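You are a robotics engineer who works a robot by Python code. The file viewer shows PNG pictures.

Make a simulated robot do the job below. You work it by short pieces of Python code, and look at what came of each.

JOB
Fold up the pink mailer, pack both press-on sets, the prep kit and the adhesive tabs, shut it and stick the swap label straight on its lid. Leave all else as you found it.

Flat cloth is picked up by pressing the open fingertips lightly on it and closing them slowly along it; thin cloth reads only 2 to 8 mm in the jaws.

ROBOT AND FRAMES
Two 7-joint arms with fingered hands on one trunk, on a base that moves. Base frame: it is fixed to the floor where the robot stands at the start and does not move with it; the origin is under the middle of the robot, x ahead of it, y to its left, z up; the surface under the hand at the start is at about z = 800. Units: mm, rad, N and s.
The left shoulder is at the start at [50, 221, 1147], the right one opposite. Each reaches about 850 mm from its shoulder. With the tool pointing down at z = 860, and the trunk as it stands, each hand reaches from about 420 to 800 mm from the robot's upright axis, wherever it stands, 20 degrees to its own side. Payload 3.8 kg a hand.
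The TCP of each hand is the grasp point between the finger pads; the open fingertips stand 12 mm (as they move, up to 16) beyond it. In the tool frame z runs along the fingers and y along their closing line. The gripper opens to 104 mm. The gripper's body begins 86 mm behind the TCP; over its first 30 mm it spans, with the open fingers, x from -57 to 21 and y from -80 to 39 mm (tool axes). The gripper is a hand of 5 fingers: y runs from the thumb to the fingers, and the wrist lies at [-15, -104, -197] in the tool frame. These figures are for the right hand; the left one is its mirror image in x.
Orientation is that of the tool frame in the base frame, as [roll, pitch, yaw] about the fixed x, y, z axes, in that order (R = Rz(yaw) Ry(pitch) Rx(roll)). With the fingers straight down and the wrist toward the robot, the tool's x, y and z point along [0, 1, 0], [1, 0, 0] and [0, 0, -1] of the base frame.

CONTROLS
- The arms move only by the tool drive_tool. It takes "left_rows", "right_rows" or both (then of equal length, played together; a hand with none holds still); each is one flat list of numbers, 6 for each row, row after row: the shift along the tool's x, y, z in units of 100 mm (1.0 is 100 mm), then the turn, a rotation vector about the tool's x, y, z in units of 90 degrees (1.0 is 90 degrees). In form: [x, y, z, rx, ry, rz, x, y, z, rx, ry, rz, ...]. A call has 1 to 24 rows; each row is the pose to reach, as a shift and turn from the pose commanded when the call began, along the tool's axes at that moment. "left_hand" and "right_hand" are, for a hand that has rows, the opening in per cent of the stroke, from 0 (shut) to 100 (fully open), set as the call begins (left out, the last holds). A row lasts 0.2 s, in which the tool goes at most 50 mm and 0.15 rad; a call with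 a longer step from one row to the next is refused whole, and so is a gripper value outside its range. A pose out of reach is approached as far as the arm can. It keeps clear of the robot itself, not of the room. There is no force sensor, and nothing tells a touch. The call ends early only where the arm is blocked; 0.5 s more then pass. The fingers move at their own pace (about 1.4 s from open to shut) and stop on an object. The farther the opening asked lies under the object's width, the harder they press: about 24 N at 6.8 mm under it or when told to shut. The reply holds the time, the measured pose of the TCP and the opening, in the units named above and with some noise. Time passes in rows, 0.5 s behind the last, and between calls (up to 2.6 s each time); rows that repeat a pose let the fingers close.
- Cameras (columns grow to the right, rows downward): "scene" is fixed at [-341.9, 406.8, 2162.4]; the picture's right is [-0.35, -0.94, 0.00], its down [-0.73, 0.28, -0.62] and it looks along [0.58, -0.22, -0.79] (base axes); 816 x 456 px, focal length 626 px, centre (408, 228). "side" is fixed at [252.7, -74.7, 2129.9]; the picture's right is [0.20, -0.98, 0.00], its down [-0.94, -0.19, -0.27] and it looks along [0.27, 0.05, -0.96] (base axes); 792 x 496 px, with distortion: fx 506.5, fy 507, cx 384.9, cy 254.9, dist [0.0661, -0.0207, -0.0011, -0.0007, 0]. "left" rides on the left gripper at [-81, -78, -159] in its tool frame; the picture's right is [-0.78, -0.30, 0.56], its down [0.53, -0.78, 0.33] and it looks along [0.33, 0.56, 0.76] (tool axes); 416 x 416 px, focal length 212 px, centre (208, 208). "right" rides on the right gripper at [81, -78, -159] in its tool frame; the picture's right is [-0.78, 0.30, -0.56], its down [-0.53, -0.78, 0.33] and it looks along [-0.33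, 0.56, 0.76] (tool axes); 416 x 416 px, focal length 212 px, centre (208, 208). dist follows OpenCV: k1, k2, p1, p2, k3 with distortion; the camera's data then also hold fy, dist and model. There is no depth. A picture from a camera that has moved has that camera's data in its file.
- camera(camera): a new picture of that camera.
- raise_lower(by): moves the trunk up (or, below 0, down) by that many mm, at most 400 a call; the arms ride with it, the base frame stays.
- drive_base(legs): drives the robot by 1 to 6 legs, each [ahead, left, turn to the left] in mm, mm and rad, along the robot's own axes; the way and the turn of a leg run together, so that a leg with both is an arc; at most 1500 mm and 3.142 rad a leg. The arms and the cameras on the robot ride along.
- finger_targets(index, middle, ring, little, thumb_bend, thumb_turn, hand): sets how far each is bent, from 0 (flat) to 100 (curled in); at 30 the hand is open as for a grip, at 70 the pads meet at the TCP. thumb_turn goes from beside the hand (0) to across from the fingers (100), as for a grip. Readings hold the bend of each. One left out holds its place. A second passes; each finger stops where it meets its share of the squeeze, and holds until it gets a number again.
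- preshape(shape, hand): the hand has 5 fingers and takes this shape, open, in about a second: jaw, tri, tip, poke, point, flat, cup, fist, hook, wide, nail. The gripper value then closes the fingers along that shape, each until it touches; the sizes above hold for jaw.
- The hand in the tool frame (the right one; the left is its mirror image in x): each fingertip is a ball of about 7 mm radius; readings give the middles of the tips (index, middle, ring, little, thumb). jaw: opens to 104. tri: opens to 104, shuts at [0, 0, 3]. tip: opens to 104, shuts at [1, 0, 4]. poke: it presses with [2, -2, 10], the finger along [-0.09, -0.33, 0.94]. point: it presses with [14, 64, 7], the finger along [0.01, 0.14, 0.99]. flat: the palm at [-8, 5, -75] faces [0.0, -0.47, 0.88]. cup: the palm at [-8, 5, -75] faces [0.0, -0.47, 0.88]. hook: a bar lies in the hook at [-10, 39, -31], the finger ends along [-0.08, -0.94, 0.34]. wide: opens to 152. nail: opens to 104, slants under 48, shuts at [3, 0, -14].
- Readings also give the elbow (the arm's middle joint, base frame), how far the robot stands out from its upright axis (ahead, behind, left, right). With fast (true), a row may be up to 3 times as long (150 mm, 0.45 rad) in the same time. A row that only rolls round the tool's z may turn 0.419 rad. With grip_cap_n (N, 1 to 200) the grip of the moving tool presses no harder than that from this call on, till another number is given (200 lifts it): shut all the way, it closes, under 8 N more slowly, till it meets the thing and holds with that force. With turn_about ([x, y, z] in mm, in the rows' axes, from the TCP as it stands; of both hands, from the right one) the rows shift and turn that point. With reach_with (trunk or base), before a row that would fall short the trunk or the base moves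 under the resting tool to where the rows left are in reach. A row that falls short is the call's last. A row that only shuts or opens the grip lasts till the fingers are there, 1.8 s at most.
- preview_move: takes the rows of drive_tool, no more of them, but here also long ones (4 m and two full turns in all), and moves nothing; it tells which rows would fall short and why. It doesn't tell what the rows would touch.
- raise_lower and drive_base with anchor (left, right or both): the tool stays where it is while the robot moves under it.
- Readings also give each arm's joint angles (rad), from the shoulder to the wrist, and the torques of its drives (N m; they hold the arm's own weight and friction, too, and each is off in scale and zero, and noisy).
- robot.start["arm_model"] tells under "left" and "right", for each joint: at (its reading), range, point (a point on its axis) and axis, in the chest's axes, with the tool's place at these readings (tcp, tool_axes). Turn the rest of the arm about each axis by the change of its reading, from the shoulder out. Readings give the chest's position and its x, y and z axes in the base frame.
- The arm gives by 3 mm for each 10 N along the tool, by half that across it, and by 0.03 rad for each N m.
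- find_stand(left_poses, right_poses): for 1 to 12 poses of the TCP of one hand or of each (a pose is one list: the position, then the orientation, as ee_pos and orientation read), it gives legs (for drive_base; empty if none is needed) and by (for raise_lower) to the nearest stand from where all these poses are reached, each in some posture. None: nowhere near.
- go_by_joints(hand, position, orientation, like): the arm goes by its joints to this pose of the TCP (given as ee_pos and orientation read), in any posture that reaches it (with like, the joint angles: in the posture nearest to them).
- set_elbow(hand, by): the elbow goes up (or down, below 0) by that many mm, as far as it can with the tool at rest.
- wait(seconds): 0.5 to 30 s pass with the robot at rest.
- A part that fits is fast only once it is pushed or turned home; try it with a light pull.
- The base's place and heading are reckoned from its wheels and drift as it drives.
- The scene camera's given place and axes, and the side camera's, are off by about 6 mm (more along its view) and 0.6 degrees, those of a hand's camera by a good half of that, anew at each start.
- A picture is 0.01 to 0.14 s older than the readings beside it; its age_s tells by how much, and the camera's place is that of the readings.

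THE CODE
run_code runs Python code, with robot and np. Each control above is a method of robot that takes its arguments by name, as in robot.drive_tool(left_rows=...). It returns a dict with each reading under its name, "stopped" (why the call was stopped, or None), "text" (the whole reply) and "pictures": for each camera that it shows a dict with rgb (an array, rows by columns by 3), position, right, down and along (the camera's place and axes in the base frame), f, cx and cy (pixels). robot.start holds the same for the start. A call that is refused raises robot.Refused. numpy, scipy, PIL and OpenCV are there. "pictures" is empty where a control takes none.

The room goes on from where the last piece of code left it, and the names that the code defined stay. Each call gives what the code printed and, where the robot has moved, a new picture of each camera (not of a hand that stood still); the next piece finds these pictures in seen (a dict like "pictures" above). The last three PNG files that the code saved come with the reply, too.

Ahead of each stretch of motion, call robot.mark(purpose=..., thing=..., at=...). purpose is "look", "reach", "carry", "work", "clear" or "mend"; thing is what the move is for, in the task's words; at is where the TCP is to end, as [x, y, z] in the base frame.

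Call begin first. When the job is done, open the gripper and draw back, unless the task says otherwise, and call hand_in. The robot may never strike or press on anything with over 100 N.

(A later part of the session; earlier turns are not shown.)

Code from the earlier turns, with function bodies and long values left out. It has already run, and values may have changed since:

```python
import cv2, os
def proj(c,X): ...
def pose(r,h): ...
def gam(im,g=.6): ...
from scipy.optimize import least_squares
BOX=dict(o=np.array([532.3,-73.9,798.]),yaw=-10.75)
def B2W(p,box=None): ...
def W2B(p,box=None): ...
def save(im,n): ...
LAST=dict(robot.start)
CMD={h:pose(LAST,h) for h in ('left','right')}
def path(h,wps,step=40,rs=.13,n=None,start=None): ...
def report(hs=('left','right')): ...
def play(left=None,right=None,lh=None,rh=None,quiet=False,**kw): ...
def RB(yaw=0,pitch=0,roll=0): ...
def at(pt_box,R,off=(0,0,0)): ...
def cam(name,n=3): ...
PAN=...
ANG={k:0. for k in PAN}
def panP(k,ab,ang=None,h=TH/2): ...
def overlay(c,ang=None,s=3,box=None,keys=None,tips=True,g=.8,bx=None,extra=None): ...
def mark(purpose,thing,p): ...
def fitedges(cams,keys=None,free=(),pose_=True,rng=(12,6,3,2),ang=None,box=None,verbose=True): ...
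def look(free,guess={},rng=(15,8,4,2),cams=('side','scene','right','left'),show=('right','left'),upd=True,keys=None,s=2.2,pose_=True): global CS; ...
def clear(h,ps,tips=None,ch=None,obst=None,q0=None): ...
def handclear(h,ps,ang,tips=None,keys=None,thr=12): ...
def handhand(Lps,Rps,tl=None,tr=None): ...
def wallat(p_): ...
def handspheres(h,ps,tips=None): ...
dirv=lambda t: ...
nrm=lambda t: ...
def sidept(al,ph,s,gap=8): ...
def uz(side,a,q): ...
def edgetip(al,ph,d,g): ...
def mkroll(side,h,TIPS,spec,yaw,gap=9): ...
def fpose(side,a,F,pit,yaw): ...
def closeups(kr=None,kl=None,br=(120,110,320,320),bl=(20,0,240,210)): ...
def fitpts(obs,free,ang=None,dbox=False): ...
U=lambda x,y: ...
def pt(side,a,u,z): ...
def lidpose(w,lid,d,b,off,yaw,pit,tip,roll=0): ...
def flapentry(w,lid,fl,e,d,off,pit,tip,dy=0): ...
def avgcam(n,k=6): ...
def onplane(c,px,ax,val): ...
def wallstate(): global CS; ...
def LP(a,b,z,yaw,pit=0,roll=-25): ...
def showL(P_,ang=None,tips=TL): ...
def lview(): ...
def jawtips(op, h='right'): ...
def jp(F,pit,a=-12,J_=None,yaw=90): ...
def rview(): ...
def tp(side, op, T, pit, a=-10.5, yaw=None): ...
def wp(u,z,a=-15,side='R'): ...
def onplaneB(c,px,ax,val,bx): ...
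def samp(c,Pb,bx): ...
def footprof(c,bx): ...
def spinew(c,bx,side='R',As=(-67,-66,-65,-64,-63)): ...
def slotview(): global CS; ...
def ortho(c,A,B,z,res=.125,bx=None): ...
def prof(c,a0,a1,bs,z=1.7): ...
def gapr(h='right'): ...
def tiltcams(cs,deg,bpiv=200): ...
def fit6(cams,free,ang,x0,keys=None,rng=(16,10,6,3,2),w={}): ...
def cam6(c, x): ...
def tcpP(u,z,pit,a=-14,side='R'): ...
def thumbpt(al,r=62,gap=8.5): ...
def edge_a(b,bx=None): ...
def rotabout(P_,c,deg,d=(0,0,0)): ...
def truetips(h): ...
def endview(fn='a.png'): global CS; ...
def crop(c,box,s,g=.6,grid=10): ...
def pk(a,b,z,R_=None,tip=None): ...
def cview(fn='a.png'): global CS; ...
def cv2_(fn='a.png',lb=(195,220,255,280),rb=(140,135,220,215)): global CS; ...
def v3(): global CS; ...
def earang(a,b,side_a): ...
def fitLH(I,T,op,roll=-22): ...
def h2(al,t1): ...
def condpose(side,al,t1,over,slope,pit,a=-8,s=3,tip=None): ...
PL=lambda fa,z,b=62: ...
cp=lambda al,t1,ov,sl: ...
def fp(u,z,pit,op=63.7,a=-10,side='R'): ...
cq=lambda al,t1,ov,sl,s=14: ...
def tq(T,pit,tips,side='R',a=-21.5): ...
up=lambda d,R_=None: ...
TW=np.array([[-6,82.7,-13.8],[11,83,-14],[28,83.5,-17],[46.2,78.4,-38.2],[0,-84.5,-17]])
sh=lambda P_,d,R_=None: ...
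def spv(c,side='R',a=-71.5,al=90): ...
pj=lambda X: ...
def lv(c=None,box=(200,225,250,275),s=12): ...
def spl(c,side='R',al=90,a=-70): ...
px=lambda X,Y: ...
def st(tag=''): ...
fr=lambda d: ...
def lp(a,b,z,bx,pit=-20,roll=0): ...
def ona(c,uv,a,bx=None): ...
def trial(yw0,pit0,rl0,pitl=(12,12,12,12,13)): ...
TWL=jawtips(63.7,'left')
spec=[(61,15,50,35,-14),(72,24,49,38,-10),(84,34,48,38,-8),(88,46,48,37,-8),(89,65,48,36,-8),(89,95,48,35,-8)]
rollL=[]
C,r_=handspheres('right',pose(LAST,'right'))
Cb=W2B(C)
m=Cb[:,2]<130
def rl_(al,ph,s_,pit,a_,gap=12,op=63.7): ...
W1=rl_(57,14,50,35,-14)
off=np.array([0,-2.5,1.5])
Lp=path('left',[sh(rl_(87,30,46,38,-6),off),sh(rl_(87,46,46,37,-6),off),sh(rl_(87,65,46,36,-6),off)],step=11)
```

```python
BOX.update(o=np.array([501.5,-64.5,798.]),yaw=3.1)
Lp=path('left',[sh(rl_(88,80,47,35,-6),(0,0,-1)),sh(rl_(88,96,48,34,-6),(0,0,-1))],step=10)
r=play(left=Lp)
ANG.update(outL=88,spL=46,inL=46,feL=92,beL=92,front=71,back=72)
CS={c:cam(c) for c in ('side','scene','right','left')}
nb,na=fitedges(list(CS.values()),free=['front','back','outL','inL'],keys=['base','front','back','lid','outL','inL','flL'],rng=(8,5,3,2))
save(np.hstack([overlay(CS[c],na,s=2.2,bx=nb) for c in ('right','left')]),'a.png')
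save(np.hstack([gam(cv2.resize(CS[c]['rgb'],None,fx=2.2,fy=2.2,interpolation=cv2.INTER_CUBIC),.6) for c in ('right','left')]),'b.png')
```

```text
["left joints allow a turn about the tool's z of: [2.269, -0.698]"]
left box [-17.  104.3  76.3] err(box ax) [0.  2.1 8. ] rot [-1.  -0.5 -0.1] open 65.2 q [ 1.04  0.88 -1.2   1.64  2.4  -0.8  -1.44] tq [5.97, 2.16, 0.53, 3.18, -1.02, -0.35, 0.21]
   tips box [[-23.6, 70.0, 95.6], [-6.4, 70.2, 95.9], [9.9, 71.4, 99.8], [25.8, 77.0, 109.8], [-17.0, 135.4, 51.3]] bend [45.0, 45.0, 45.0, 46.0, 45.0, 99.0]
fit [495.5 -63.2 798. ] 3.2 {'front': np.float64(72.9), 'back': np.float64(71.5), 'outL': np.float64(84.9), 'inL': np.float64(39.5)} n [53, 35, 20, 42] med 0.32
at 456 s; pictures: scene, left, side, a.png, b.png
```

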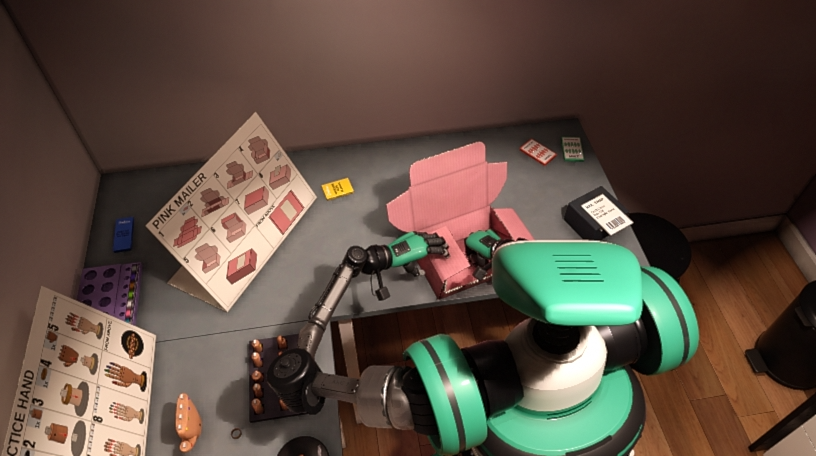

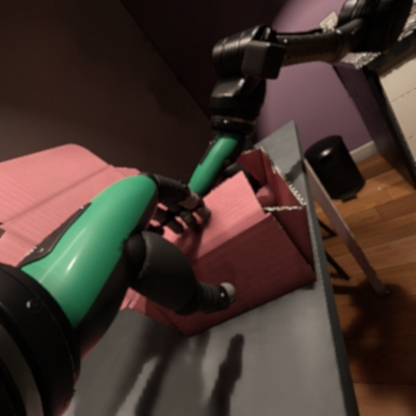

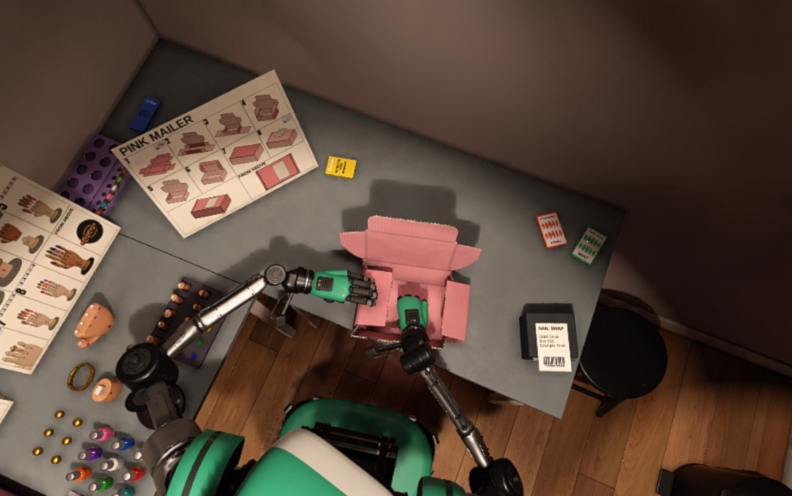

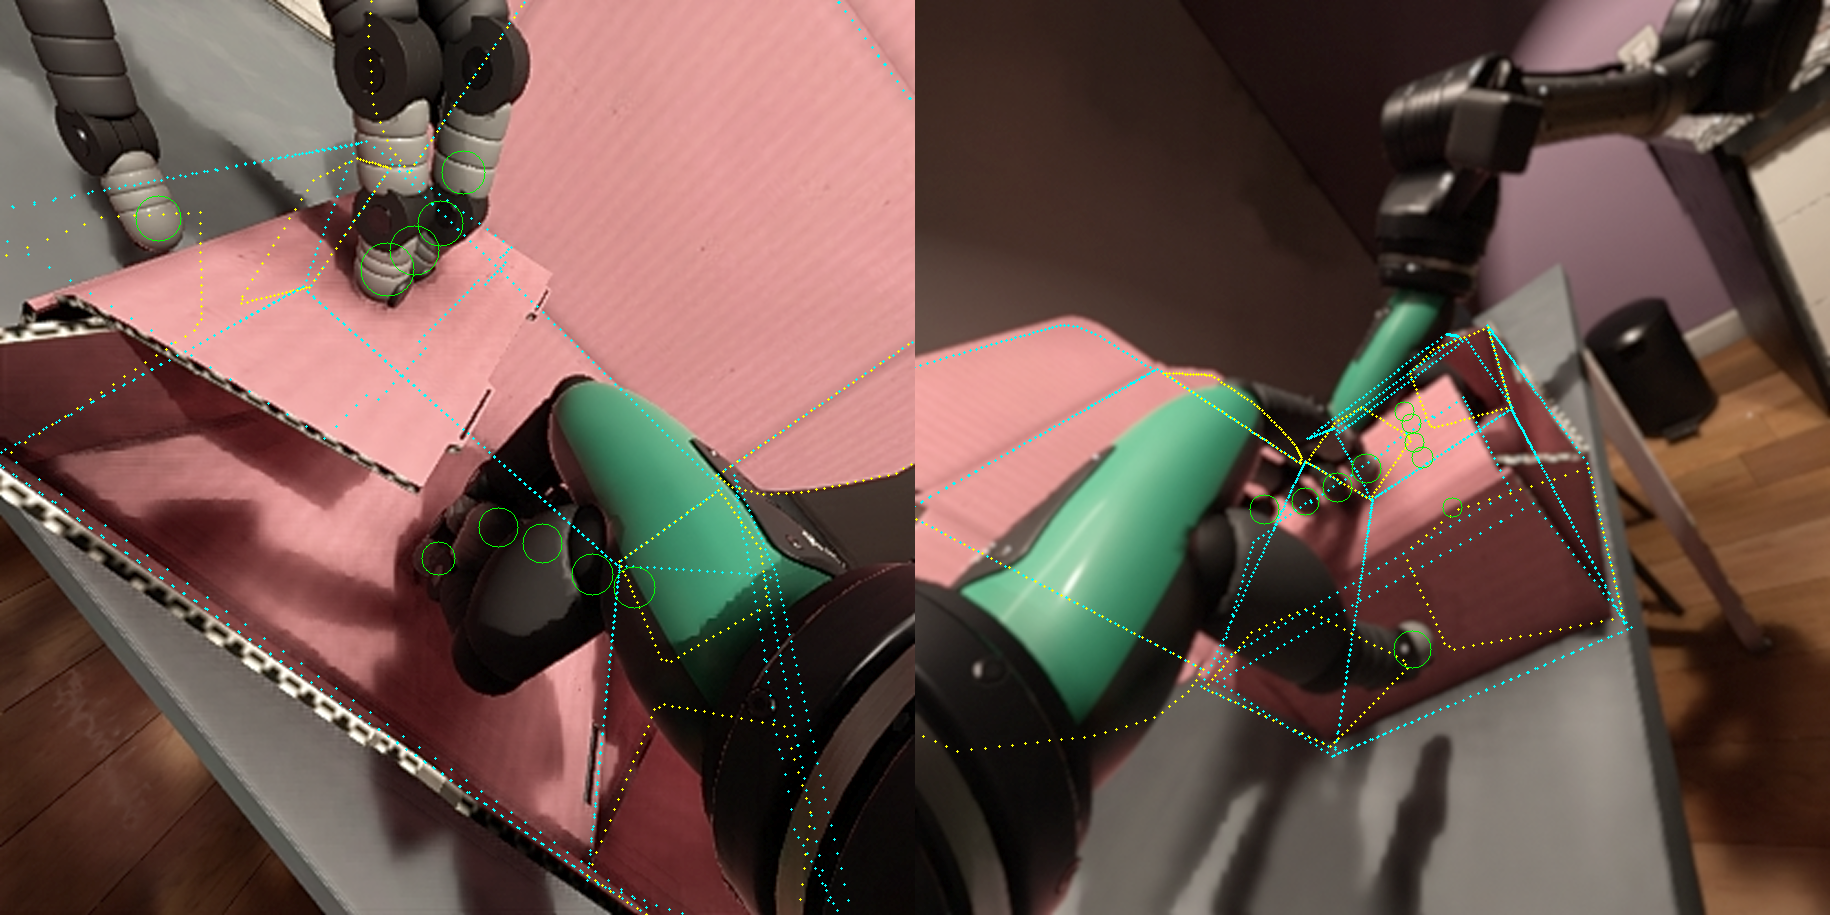

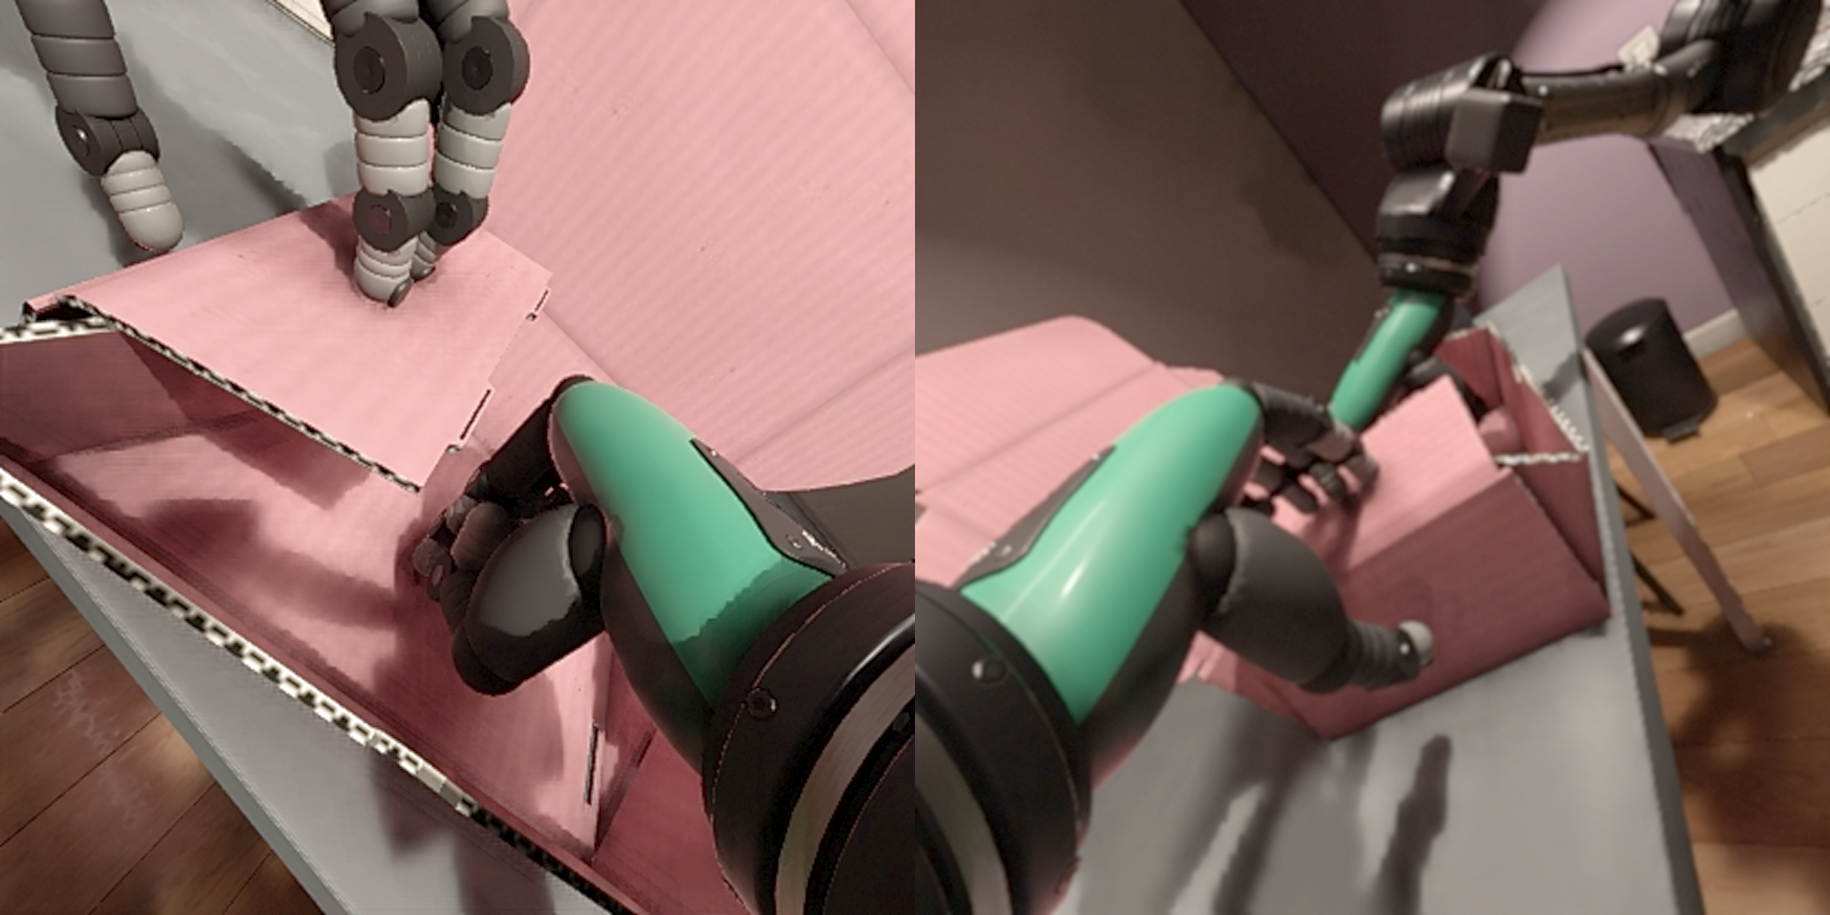

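```python
c=CS['right']; BOX.update(o=np.array([501.0,-64.8,798.]),yaw=3.1)
for nm,uv,a in (('free near',(418,490),-69),('free far',(552,272),69),('h2 near',(62,296),-71.5),('h2 far',(350,192),71.5),('h1 near',(27,303),-72)):
    print(nm,ona(c,np.array(uv)/2.2,a).round(1))
save(np.hstack([crop(avgcam('right',6),(0,110,130,240),7,.45),crop(avgcam('left',6),(230,150,360,280),7,.5)]),'a.png')
print(panP('inL',PAN['inL'][3]).round(1)[[0,1,-2,-1]], PAN['feL'][3], PAN['outL'][3])
report()
```

```text
free near [-69.   32.5  90.5]
free far [69.  33.9 93.7]
h2 near [-71.5 109.3  70.2]
h2 far [ 71.5 121.5  55.9]
h1 near [-72.  116.6  61.3]
[[-71.5 116.2  79.3]
 [-69.   45.7  79.3]
 [ 69.   45.7  79.3]
 [ 71.5 116.2  79.3]] [(-77, 115.5), (-77, 182), (-81, 185), (-130.5, 185), (-143, 160), (-145.5, 115.5)] [(-75.5, 118.5), (-75.5, 192), (75.5, 192), (75.5, 118.5)]
left box [-16.5 104.5  76.3] err(box ax) [0.  2.1 8. ] rot [-1.  -0.5 -0.1] open 65.2 q [ 1.04  0.88 -1.2   1.64  2.4  -0.8  -1.44] tq [5.97, 2.16, 0.53, 3.18, -1.02, -0.35, 0.21]
   tips box [[-23.0, 70.3, 95.6], [-5.8, 70.5, 95.9], [10.4, 71.7, 99.8], [26.3, 77.3, 109.8], [-16.5, 135.7, 51.3]] bend [45.0, 45.0, 45.0, 46.0, 45.0, 99.0]
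right box [-12.6  -8.5  14.2] err(box ax) [0.7 0.7 4.9] rot [ 1.5 -0.4  0.1] open 0.1 q [ 0.36  0.51 -0.63  2.1   0.15 -1.2   0.6 ] tq [3.2, 2.02, 1.15, 1.85, 0.65, -0.71, -0.23]
   tips box [[-19.0, -6.4, 12.1], [-23.2, -20.1, 59.6], [-25.6, -38.0, 65.8], [-23.9, -50.7, 72.0], [-25.4, -5.7, 53.9]] bend [74.0, 93.0, 95.0, 96.0, 100.0, 100.0]
at 456 s; pictures: a.png
```

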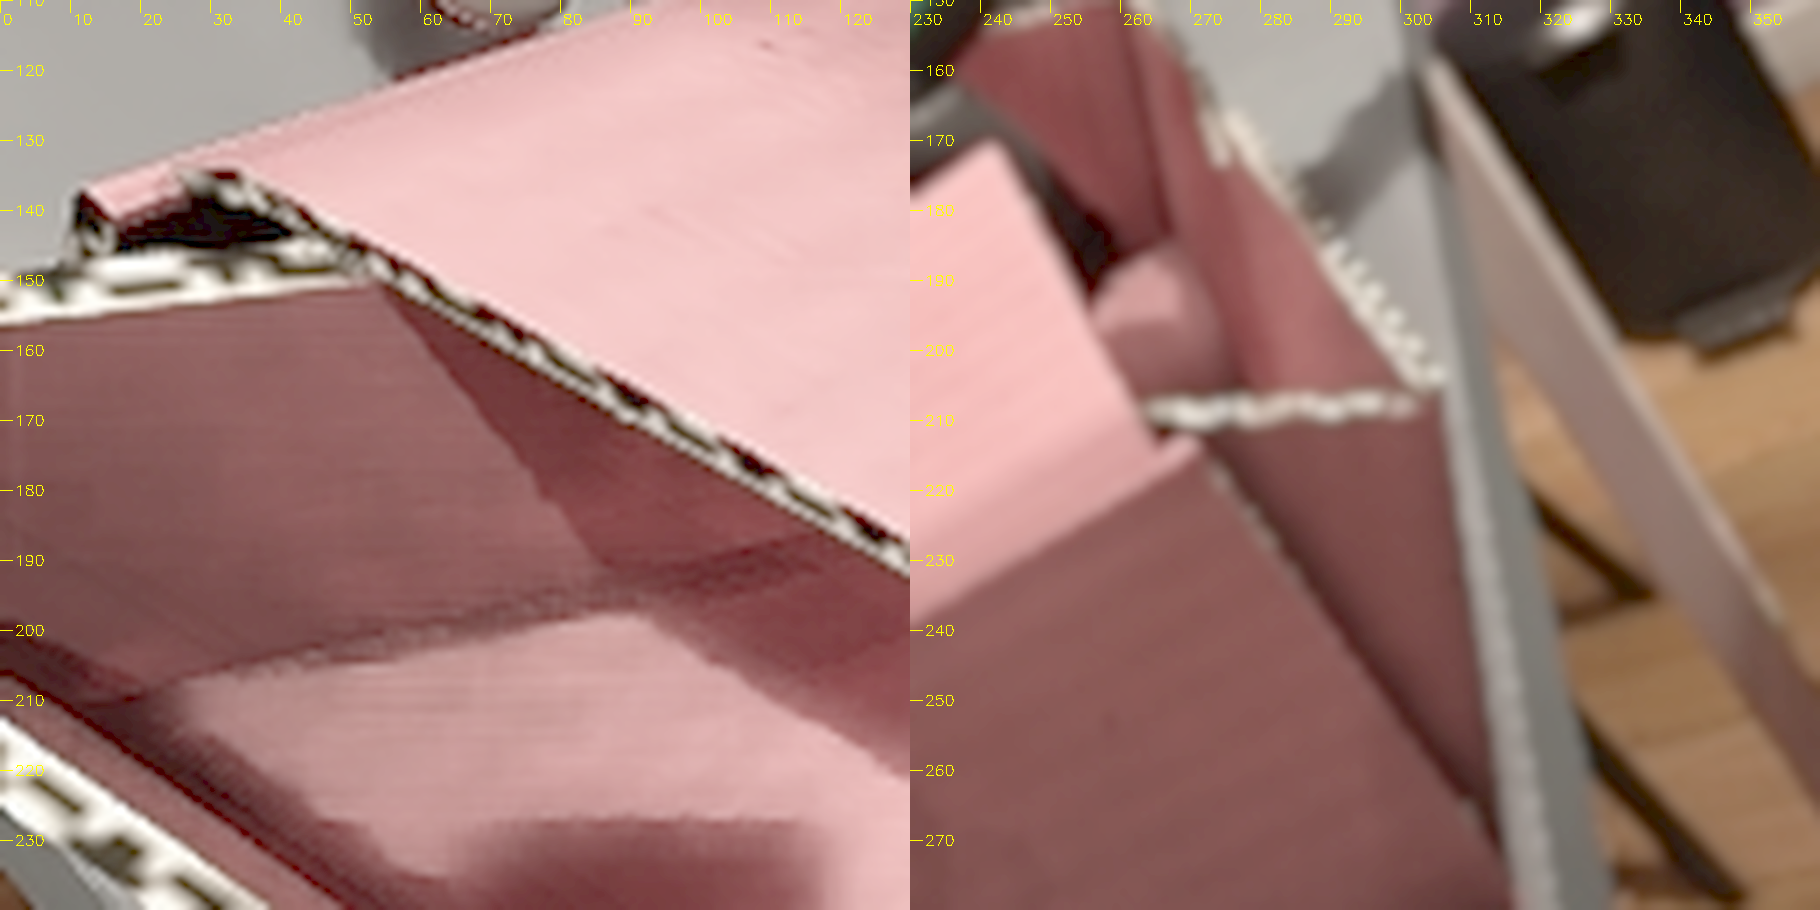

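```python
mark('mend','left side wall',sh(CMD['left'],(0,17,6)))
C0=CMD['left']
r=play(left=[sh(C0,(0,3,3)),sh(C0,(0,7,5)),sh(C0,(0,12,6)),sh(C0,(0,17,6))])
def v2(g=.6,s=2.2,names=('right','left'),fn='b.png'):
    global CS
    CS={c:cam(c) for c in ('side','scene','right','left')}
    save(np.hstack([gam(cv2.resize(CS[c]['rgb'],None,fx=s,fy=s,interpolation=cv2.INTER_CUBIC),g) for c in names]),fn)
v2()
ANG.update(outL=88,spL=42,inL=42,feL=92,beL=92)
save(np.hstack([overlay(CS[c],s=2.2) for c in ('right','left')]),'a.png')
```

```text
["left joints allow a turn about the tool's z of: [2.269, -0.698]"]
left box [-19.4 118.7  76.7] err(box ax) [-2.9 -0.7  2.4] rot [-0.3 -0.3 -0.1] open 65.0 q [ 1.04  0.91 -1.18  1.65  2.41 -0.83 -1.45] tq [11.17, 4.44, 3.42, 2.1, -0.23, -0.18, 0.37]
   tips box [[-26.0, 84.2, 95.6], [-9.3, 84.6, 95.6], [7.5, 85.5, 99.8], [23.4, 91.1, 109.8], [-19.4, 150.1, 52.1]] bend [45.0, 45.0, 45.0, 46.0, 45.0, 99.0]
at 457 s; pictures: scene, left, side, b.png, a.png
```

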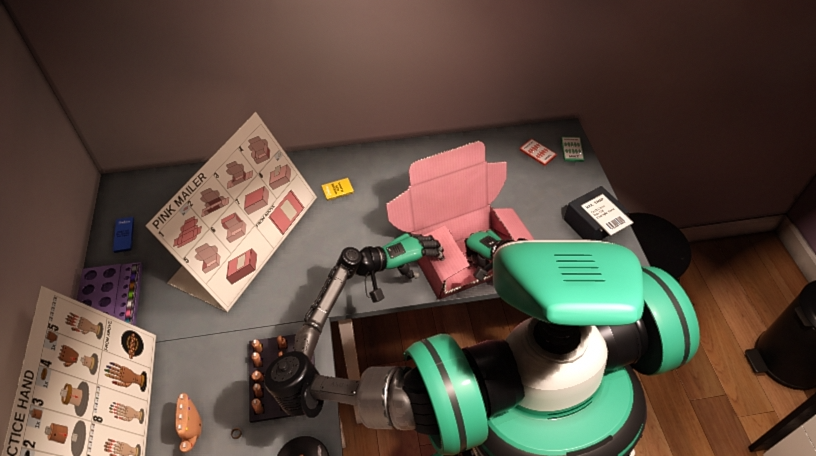

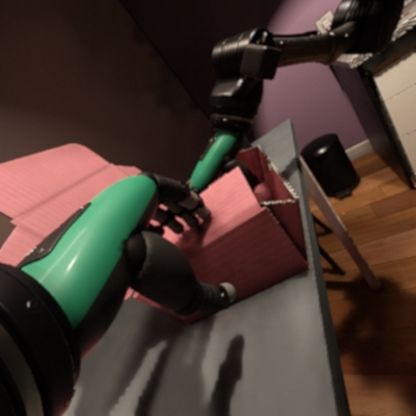

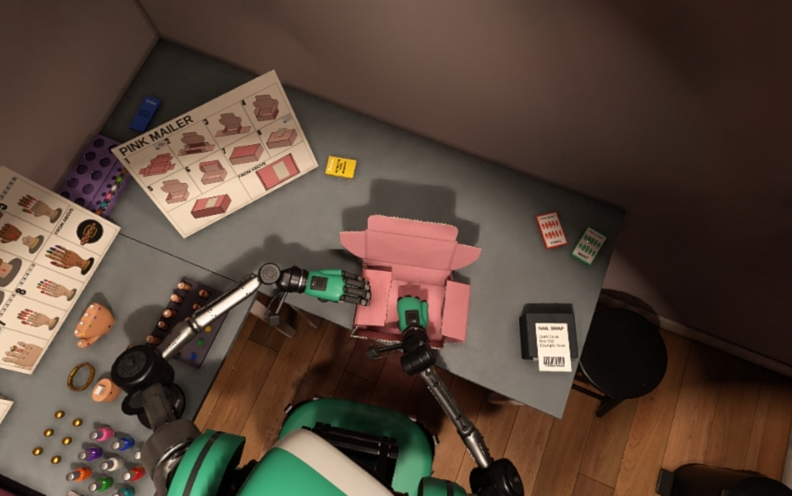

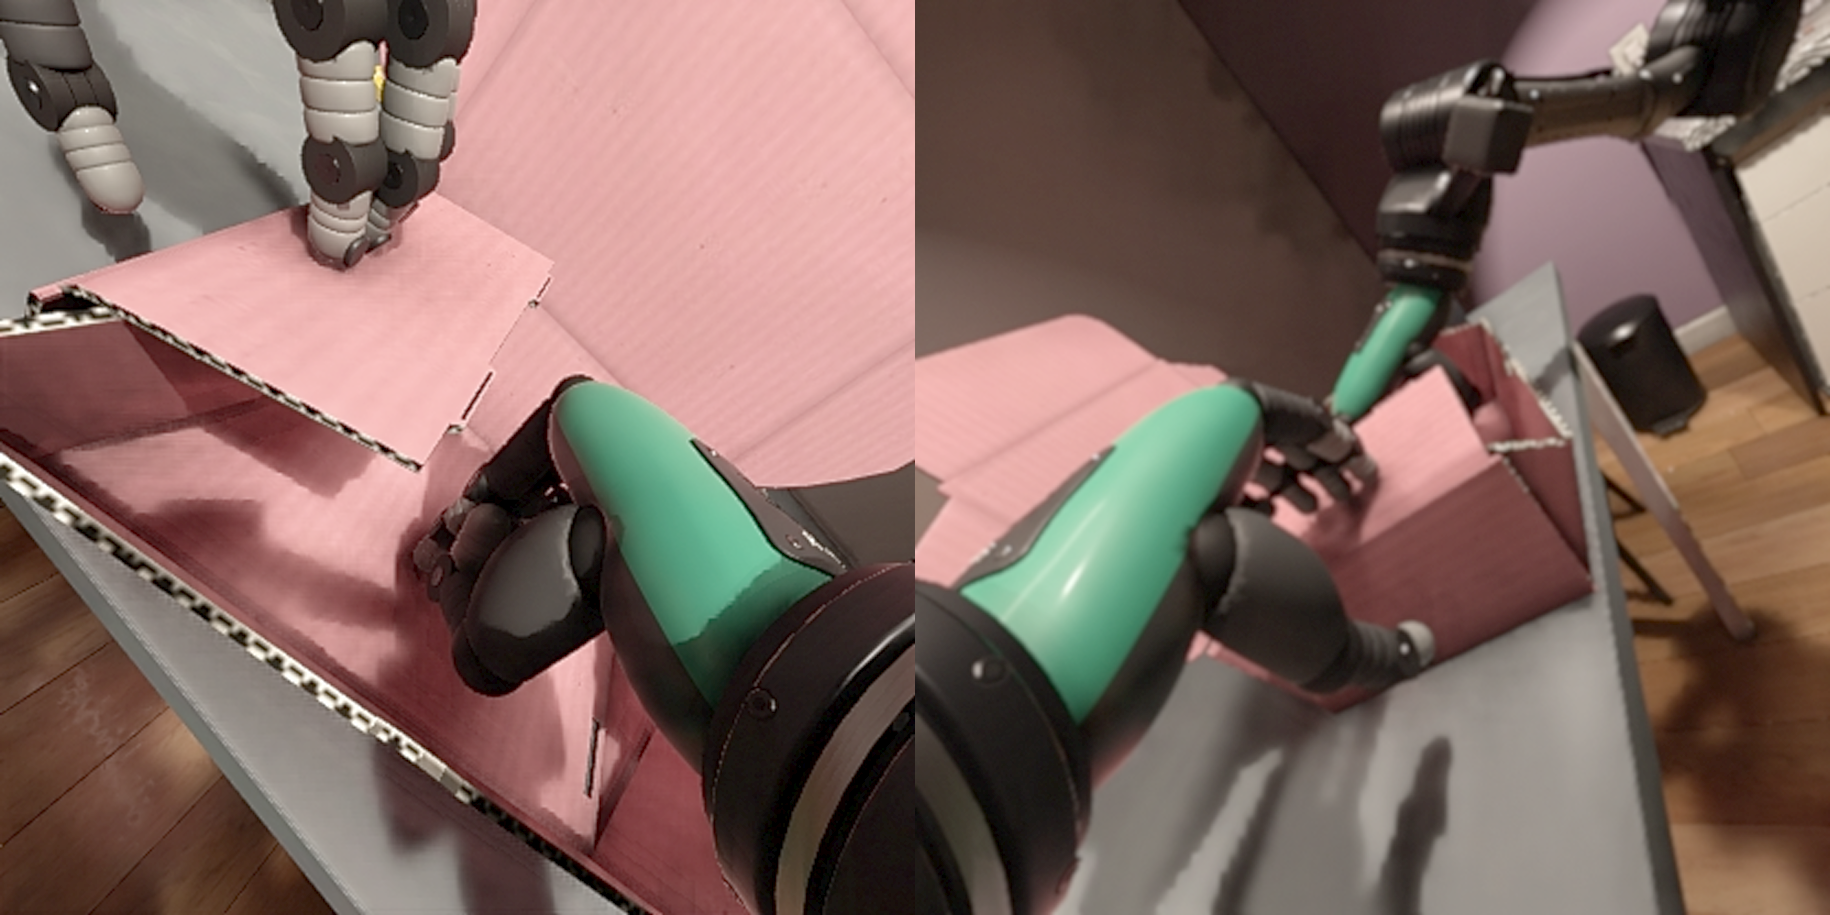

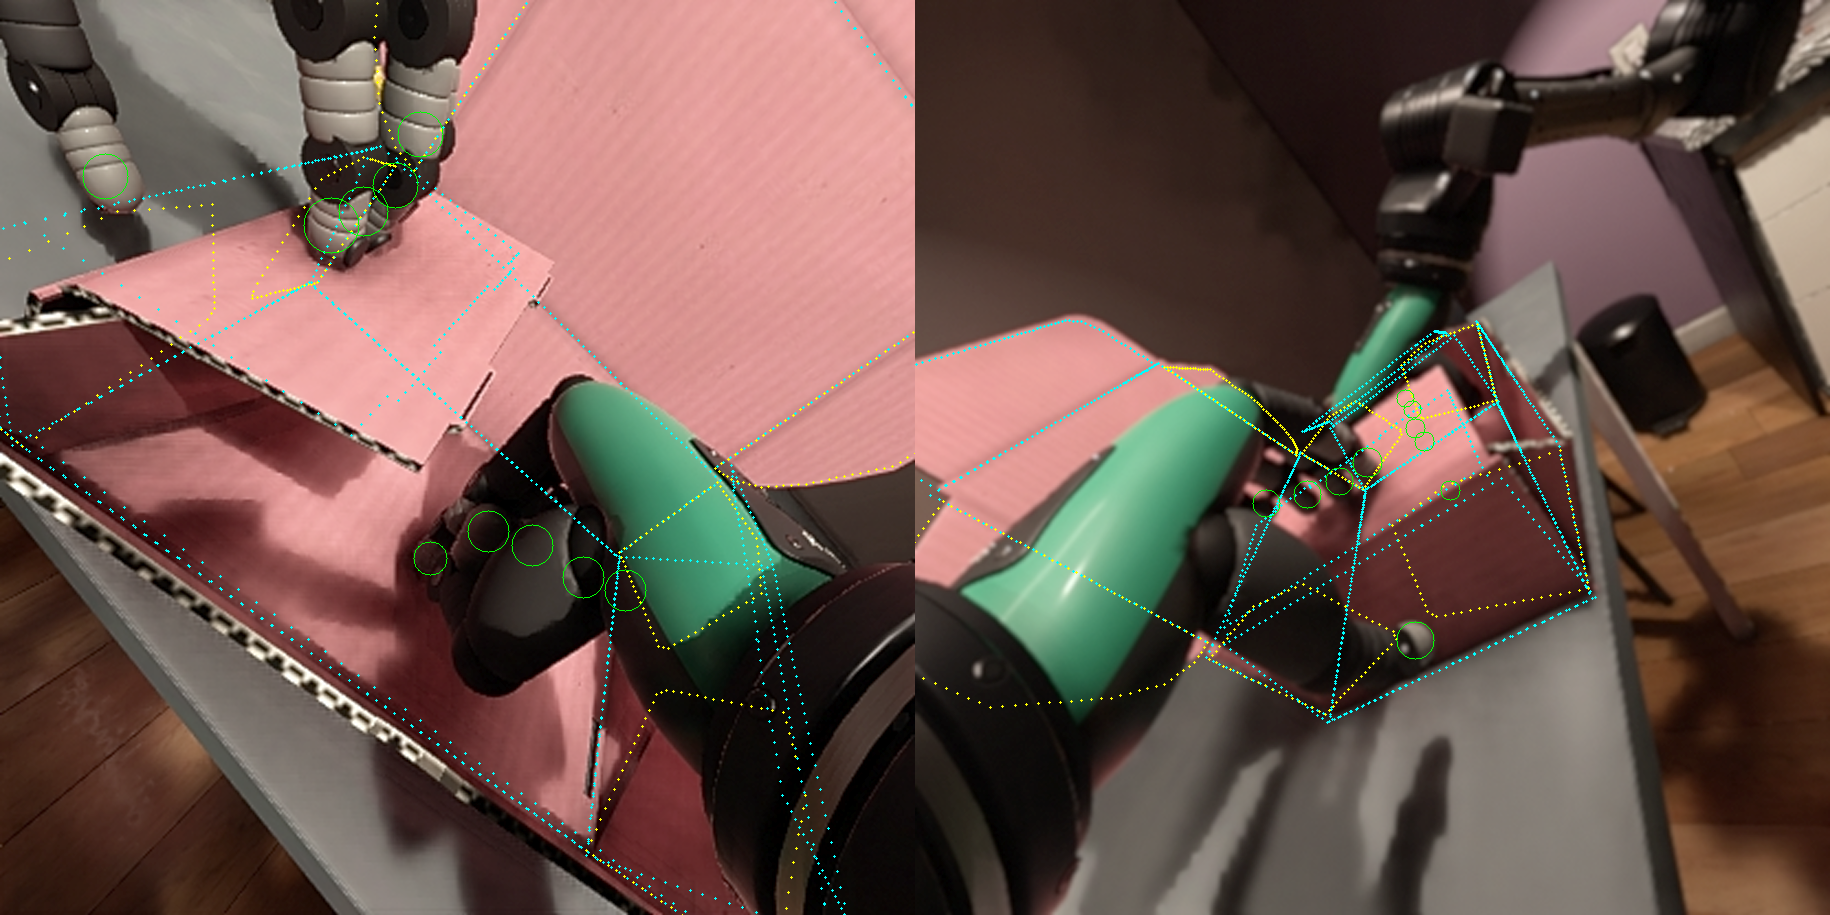

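```python
def fp2(u,z,pit,op,a=-6,side='L'):
    T=jawtips(op,'left' if side=='L' else 'right'); return at(uz(side,a,(u,z)),RB(90 if side=='R' else -90,pit),T[1]-[0,0,0.5])
def solve_wall(tipuz,al,gap=10):
    from scipy.optimize import fsolve
    x=fsolve(lambda x:sidept(al,x[0],x[1],gap)-np.array(tipuz),[70,40]); return x.round(1)
print(solve_wall((34,95.6),100),solve_wall((50,103),100),solve_wall((36,101),87.5))
A=fp2(50,102,34,96); print(W2B(A[0]).round(1),W2B(CMD['left'][0]).round(1))
r=play(left=path('left',[A],n=3),lh=63)
v2()
```

```text
[59.7 21.5] [57.8 39.5] [76.  39.6]
[-17.  116.8  74.4] [-16.5 119.4  74.3]
["left joints allow a turn about the tool's z of: [2.269, -0.698]"]
left box [-20.2 116.9  73.6] err(box ax) [-3.2  0.1 -0.8] rot [-0.1 -0.1 -0.2] open 97.0 q [ 1.04  0.91 -1.18  1.65  2.4  -0.83 -1.44] tq [10.19, 3.96, 4.05, 3.86, 0.29, -0.19, 0.3]
   tips box [[-26.3, 69.4, 101.7], [-10.7, 67.5, 103.0], [7.6, 71.0, 105.0], [22.5, 81.7, 119.4], [-19.7, 161.5, 39.6]] bend [33.0, 32.0, 33.0, 34.0, 33.0, 98.0]
at 459 s; pictures: scene, left, side, b.png
```

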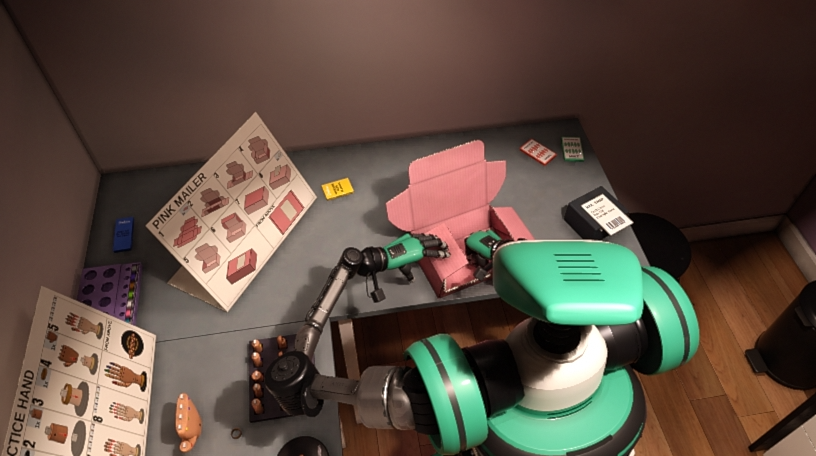

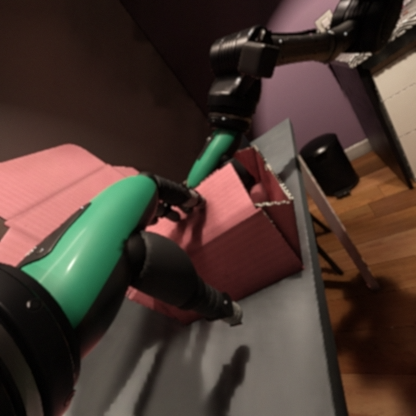

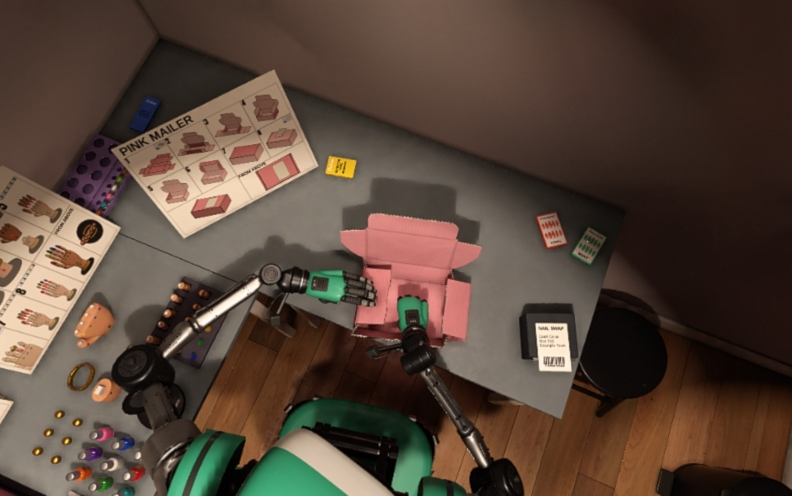

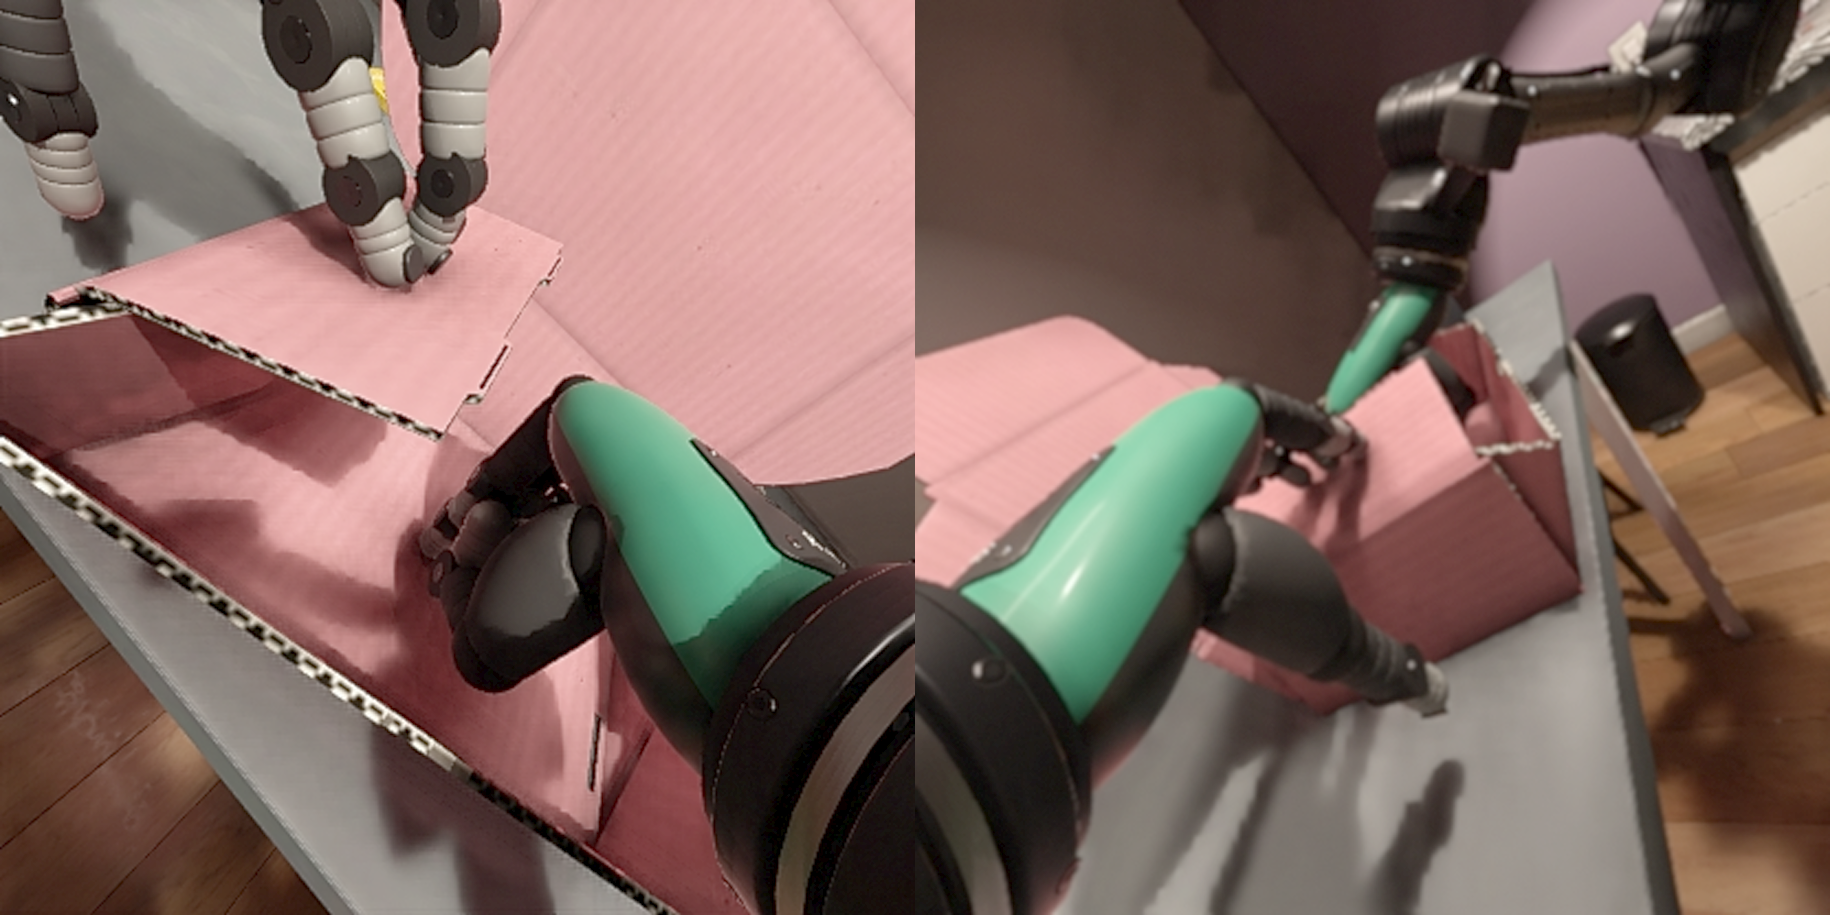

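```python
A1_=fp2(46,102,42,103); A2_=fp2(33,99,43,103)
Lp=path('left',[A1_,A2_],step=5,rs=.07); print(len(Lp),W2B(A2_[0]+jawtips(103,'left')@A2_[1].T).round(0))
r=play(left=Lp,lh=68)
v2()
```

```text
5 [[-23.  86.  99.]
 [ -6.  85.  99.]
 [ 11.  87. 102.]
 [ 26.  99. 113.]
 [-17. 173.  19.]]
["left joints allow a turn about the tool's z of: [2.094, -0.873]"]
left box [-19.8 131.1  62.4] err(box ax) [-2.8  0.4  1.4] rot [-0.2  0.  -0.5] open 105.8 q [ 0.85  0.87 -1.02  1.55  2.54 -0.94 -1.65] tq [10.85, 5.21, 4.34, 3.2, 0.14, -0.24, 0.28]
   tips box [[-25.3, 85.7, 100.4], [-9.1, 85.0, 101.1], [7.6, 87.9, 103.1], [24.1, 102.1, 115.7], [-19.6, 172.9, 21.2]] bend [30.0, 29.0, 30.0, 31.0, 34.0, 97.0]
at 460 s; pictures: scene, left, side, b.png
```

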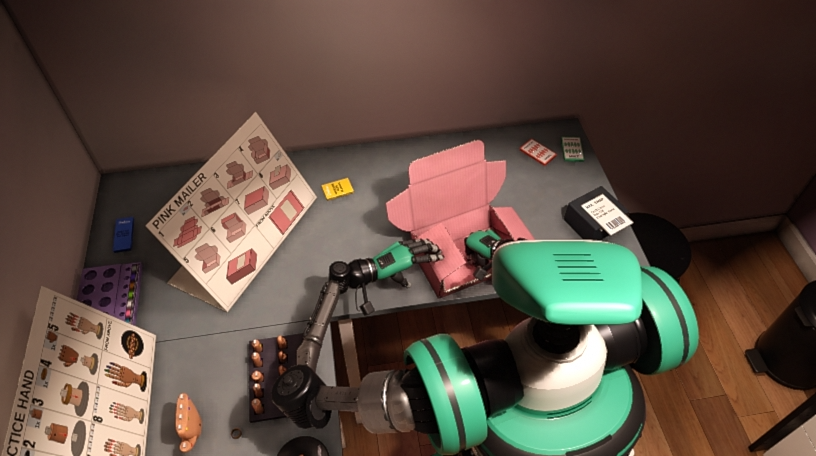

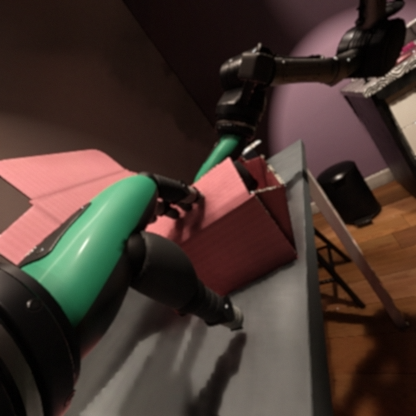

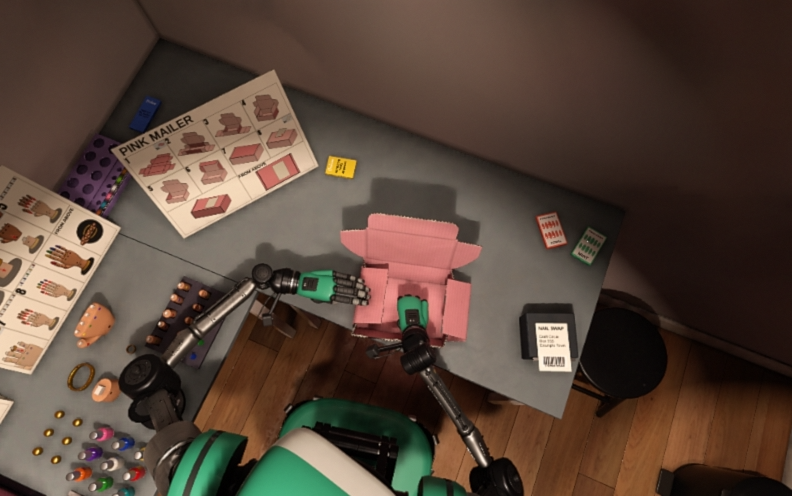

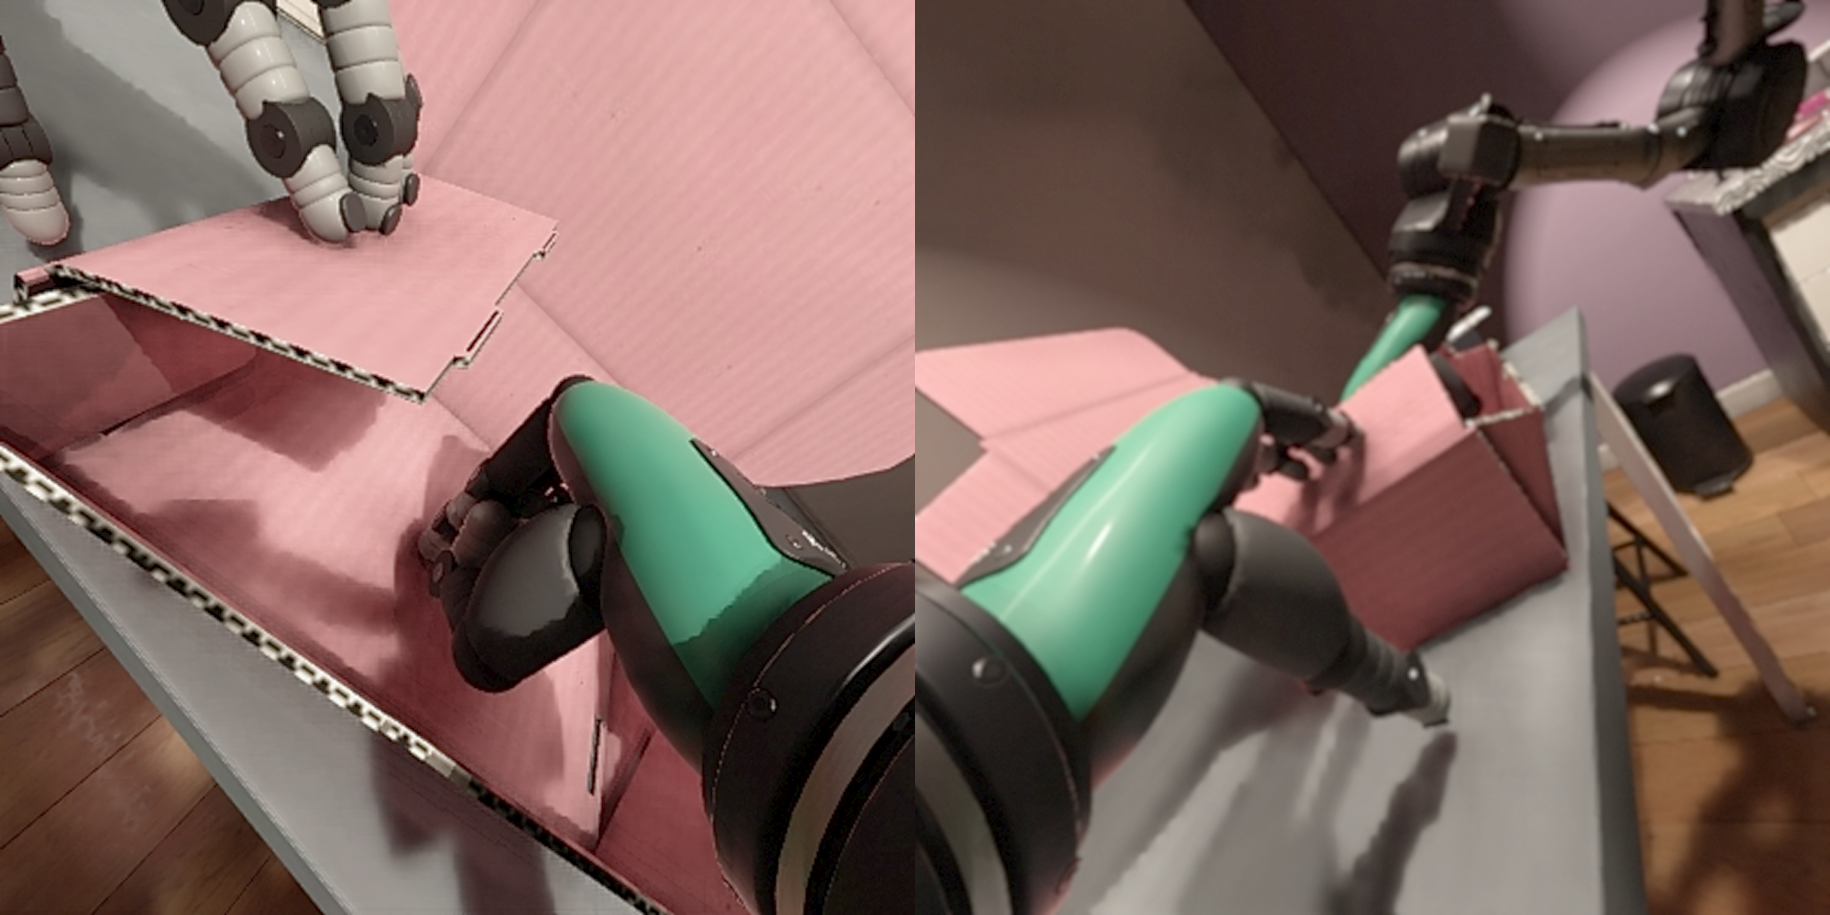

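```python
print(PAN['inL'][3],PAN['spL'][3])
def fitpts(items,free,ang=None,box=None,pose_=True,w0=.02,tie=None):
    ang=dict(ang or ANG); box=dict(box or BOX)
    def mk(x):
        b=dict(o=np.array([x[0],x[1],798.]),yaw=x[2]); a=dict(ang); a.update(zip(free,x[3:]))
        if tie: a[tie[0]]=a[tie[1]]
        return b,a
    x0=np.r_[box['o'][:2],box['yaw'],[ang[k] for k in free]]
    def rs(x):
        b,a=mk(x); r=[(proj(c,B2W(panP(k,np.array([p],float),a),b))[0]-np.array(uv)) for c,k,p,uv in items]
        return np.concatenate(r+[(x[:3]-x0[:3])*np.array([1,1,3])*(.3 if pose_ else 100),(x[3:]-x0[3:])*w0])
    s=least_squares(rs,x0); b,a=mk(s.x); print(b['o'].round(1),round(b['yaw'],2),{k:round(float(a[k]),1) for k in free},'res',s.fun[:2*len(items)].round(1)); return b,a
cR,cL=CS['right'],CS['left']; S=lambda x,y:(x/2.2,y/2.2); SL=lambda x,y:((x-915)/2.2,y/2.2)
it=[(cR,'inL',(-69,269.5),S(423,399)),(cR,'inL',(69,269.5),S(557,221)),(cR,'inL',(-71.5,199),S(52,266)),(cL,'inL',(-69,269.5),SL(1424,346)),(cL,'outL',(-75.5,192),SL(1475,428)),(cL,'outL',(-75.5,118.5),SL(1566,568)),(cR,'outL',(-75.5,192),S(17,280))]
nb,na=fitpts(it,['outL','inL'],ang={**ANG,'outL':95,'inL':32,'spL':32},tie=('spL','inL'))
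na.update(feL=105,beL=105)
save(np.hstack([overlay(CS[c],na,s=2.2,bx=nb) for c in ('right','left')]),'a.png')
```

```text
[(-71.5, 199), (-69, 269.5), (-53, 269.5), (-52, 272), (-26, 272), (-25, 269.5), (25, 269.5), (26, 272), (52, 272), (53, 269.5), (69, 269.5), (71.5, 199)] [(-71.5, 192), (-71.5, 199), (71.5, 199), (71.5, 192)]
[500.6 -70.7 798. ] 3.68 {'outL': 91.1, 'inL': 32.1} res [-2.3 -0.8 -0.4  0.1  3.2 -0.8  0.2  0.8  2.6  0.2  5.3 -1.7  0.5 -0.1]
at 460 s; pictures: a.png
```

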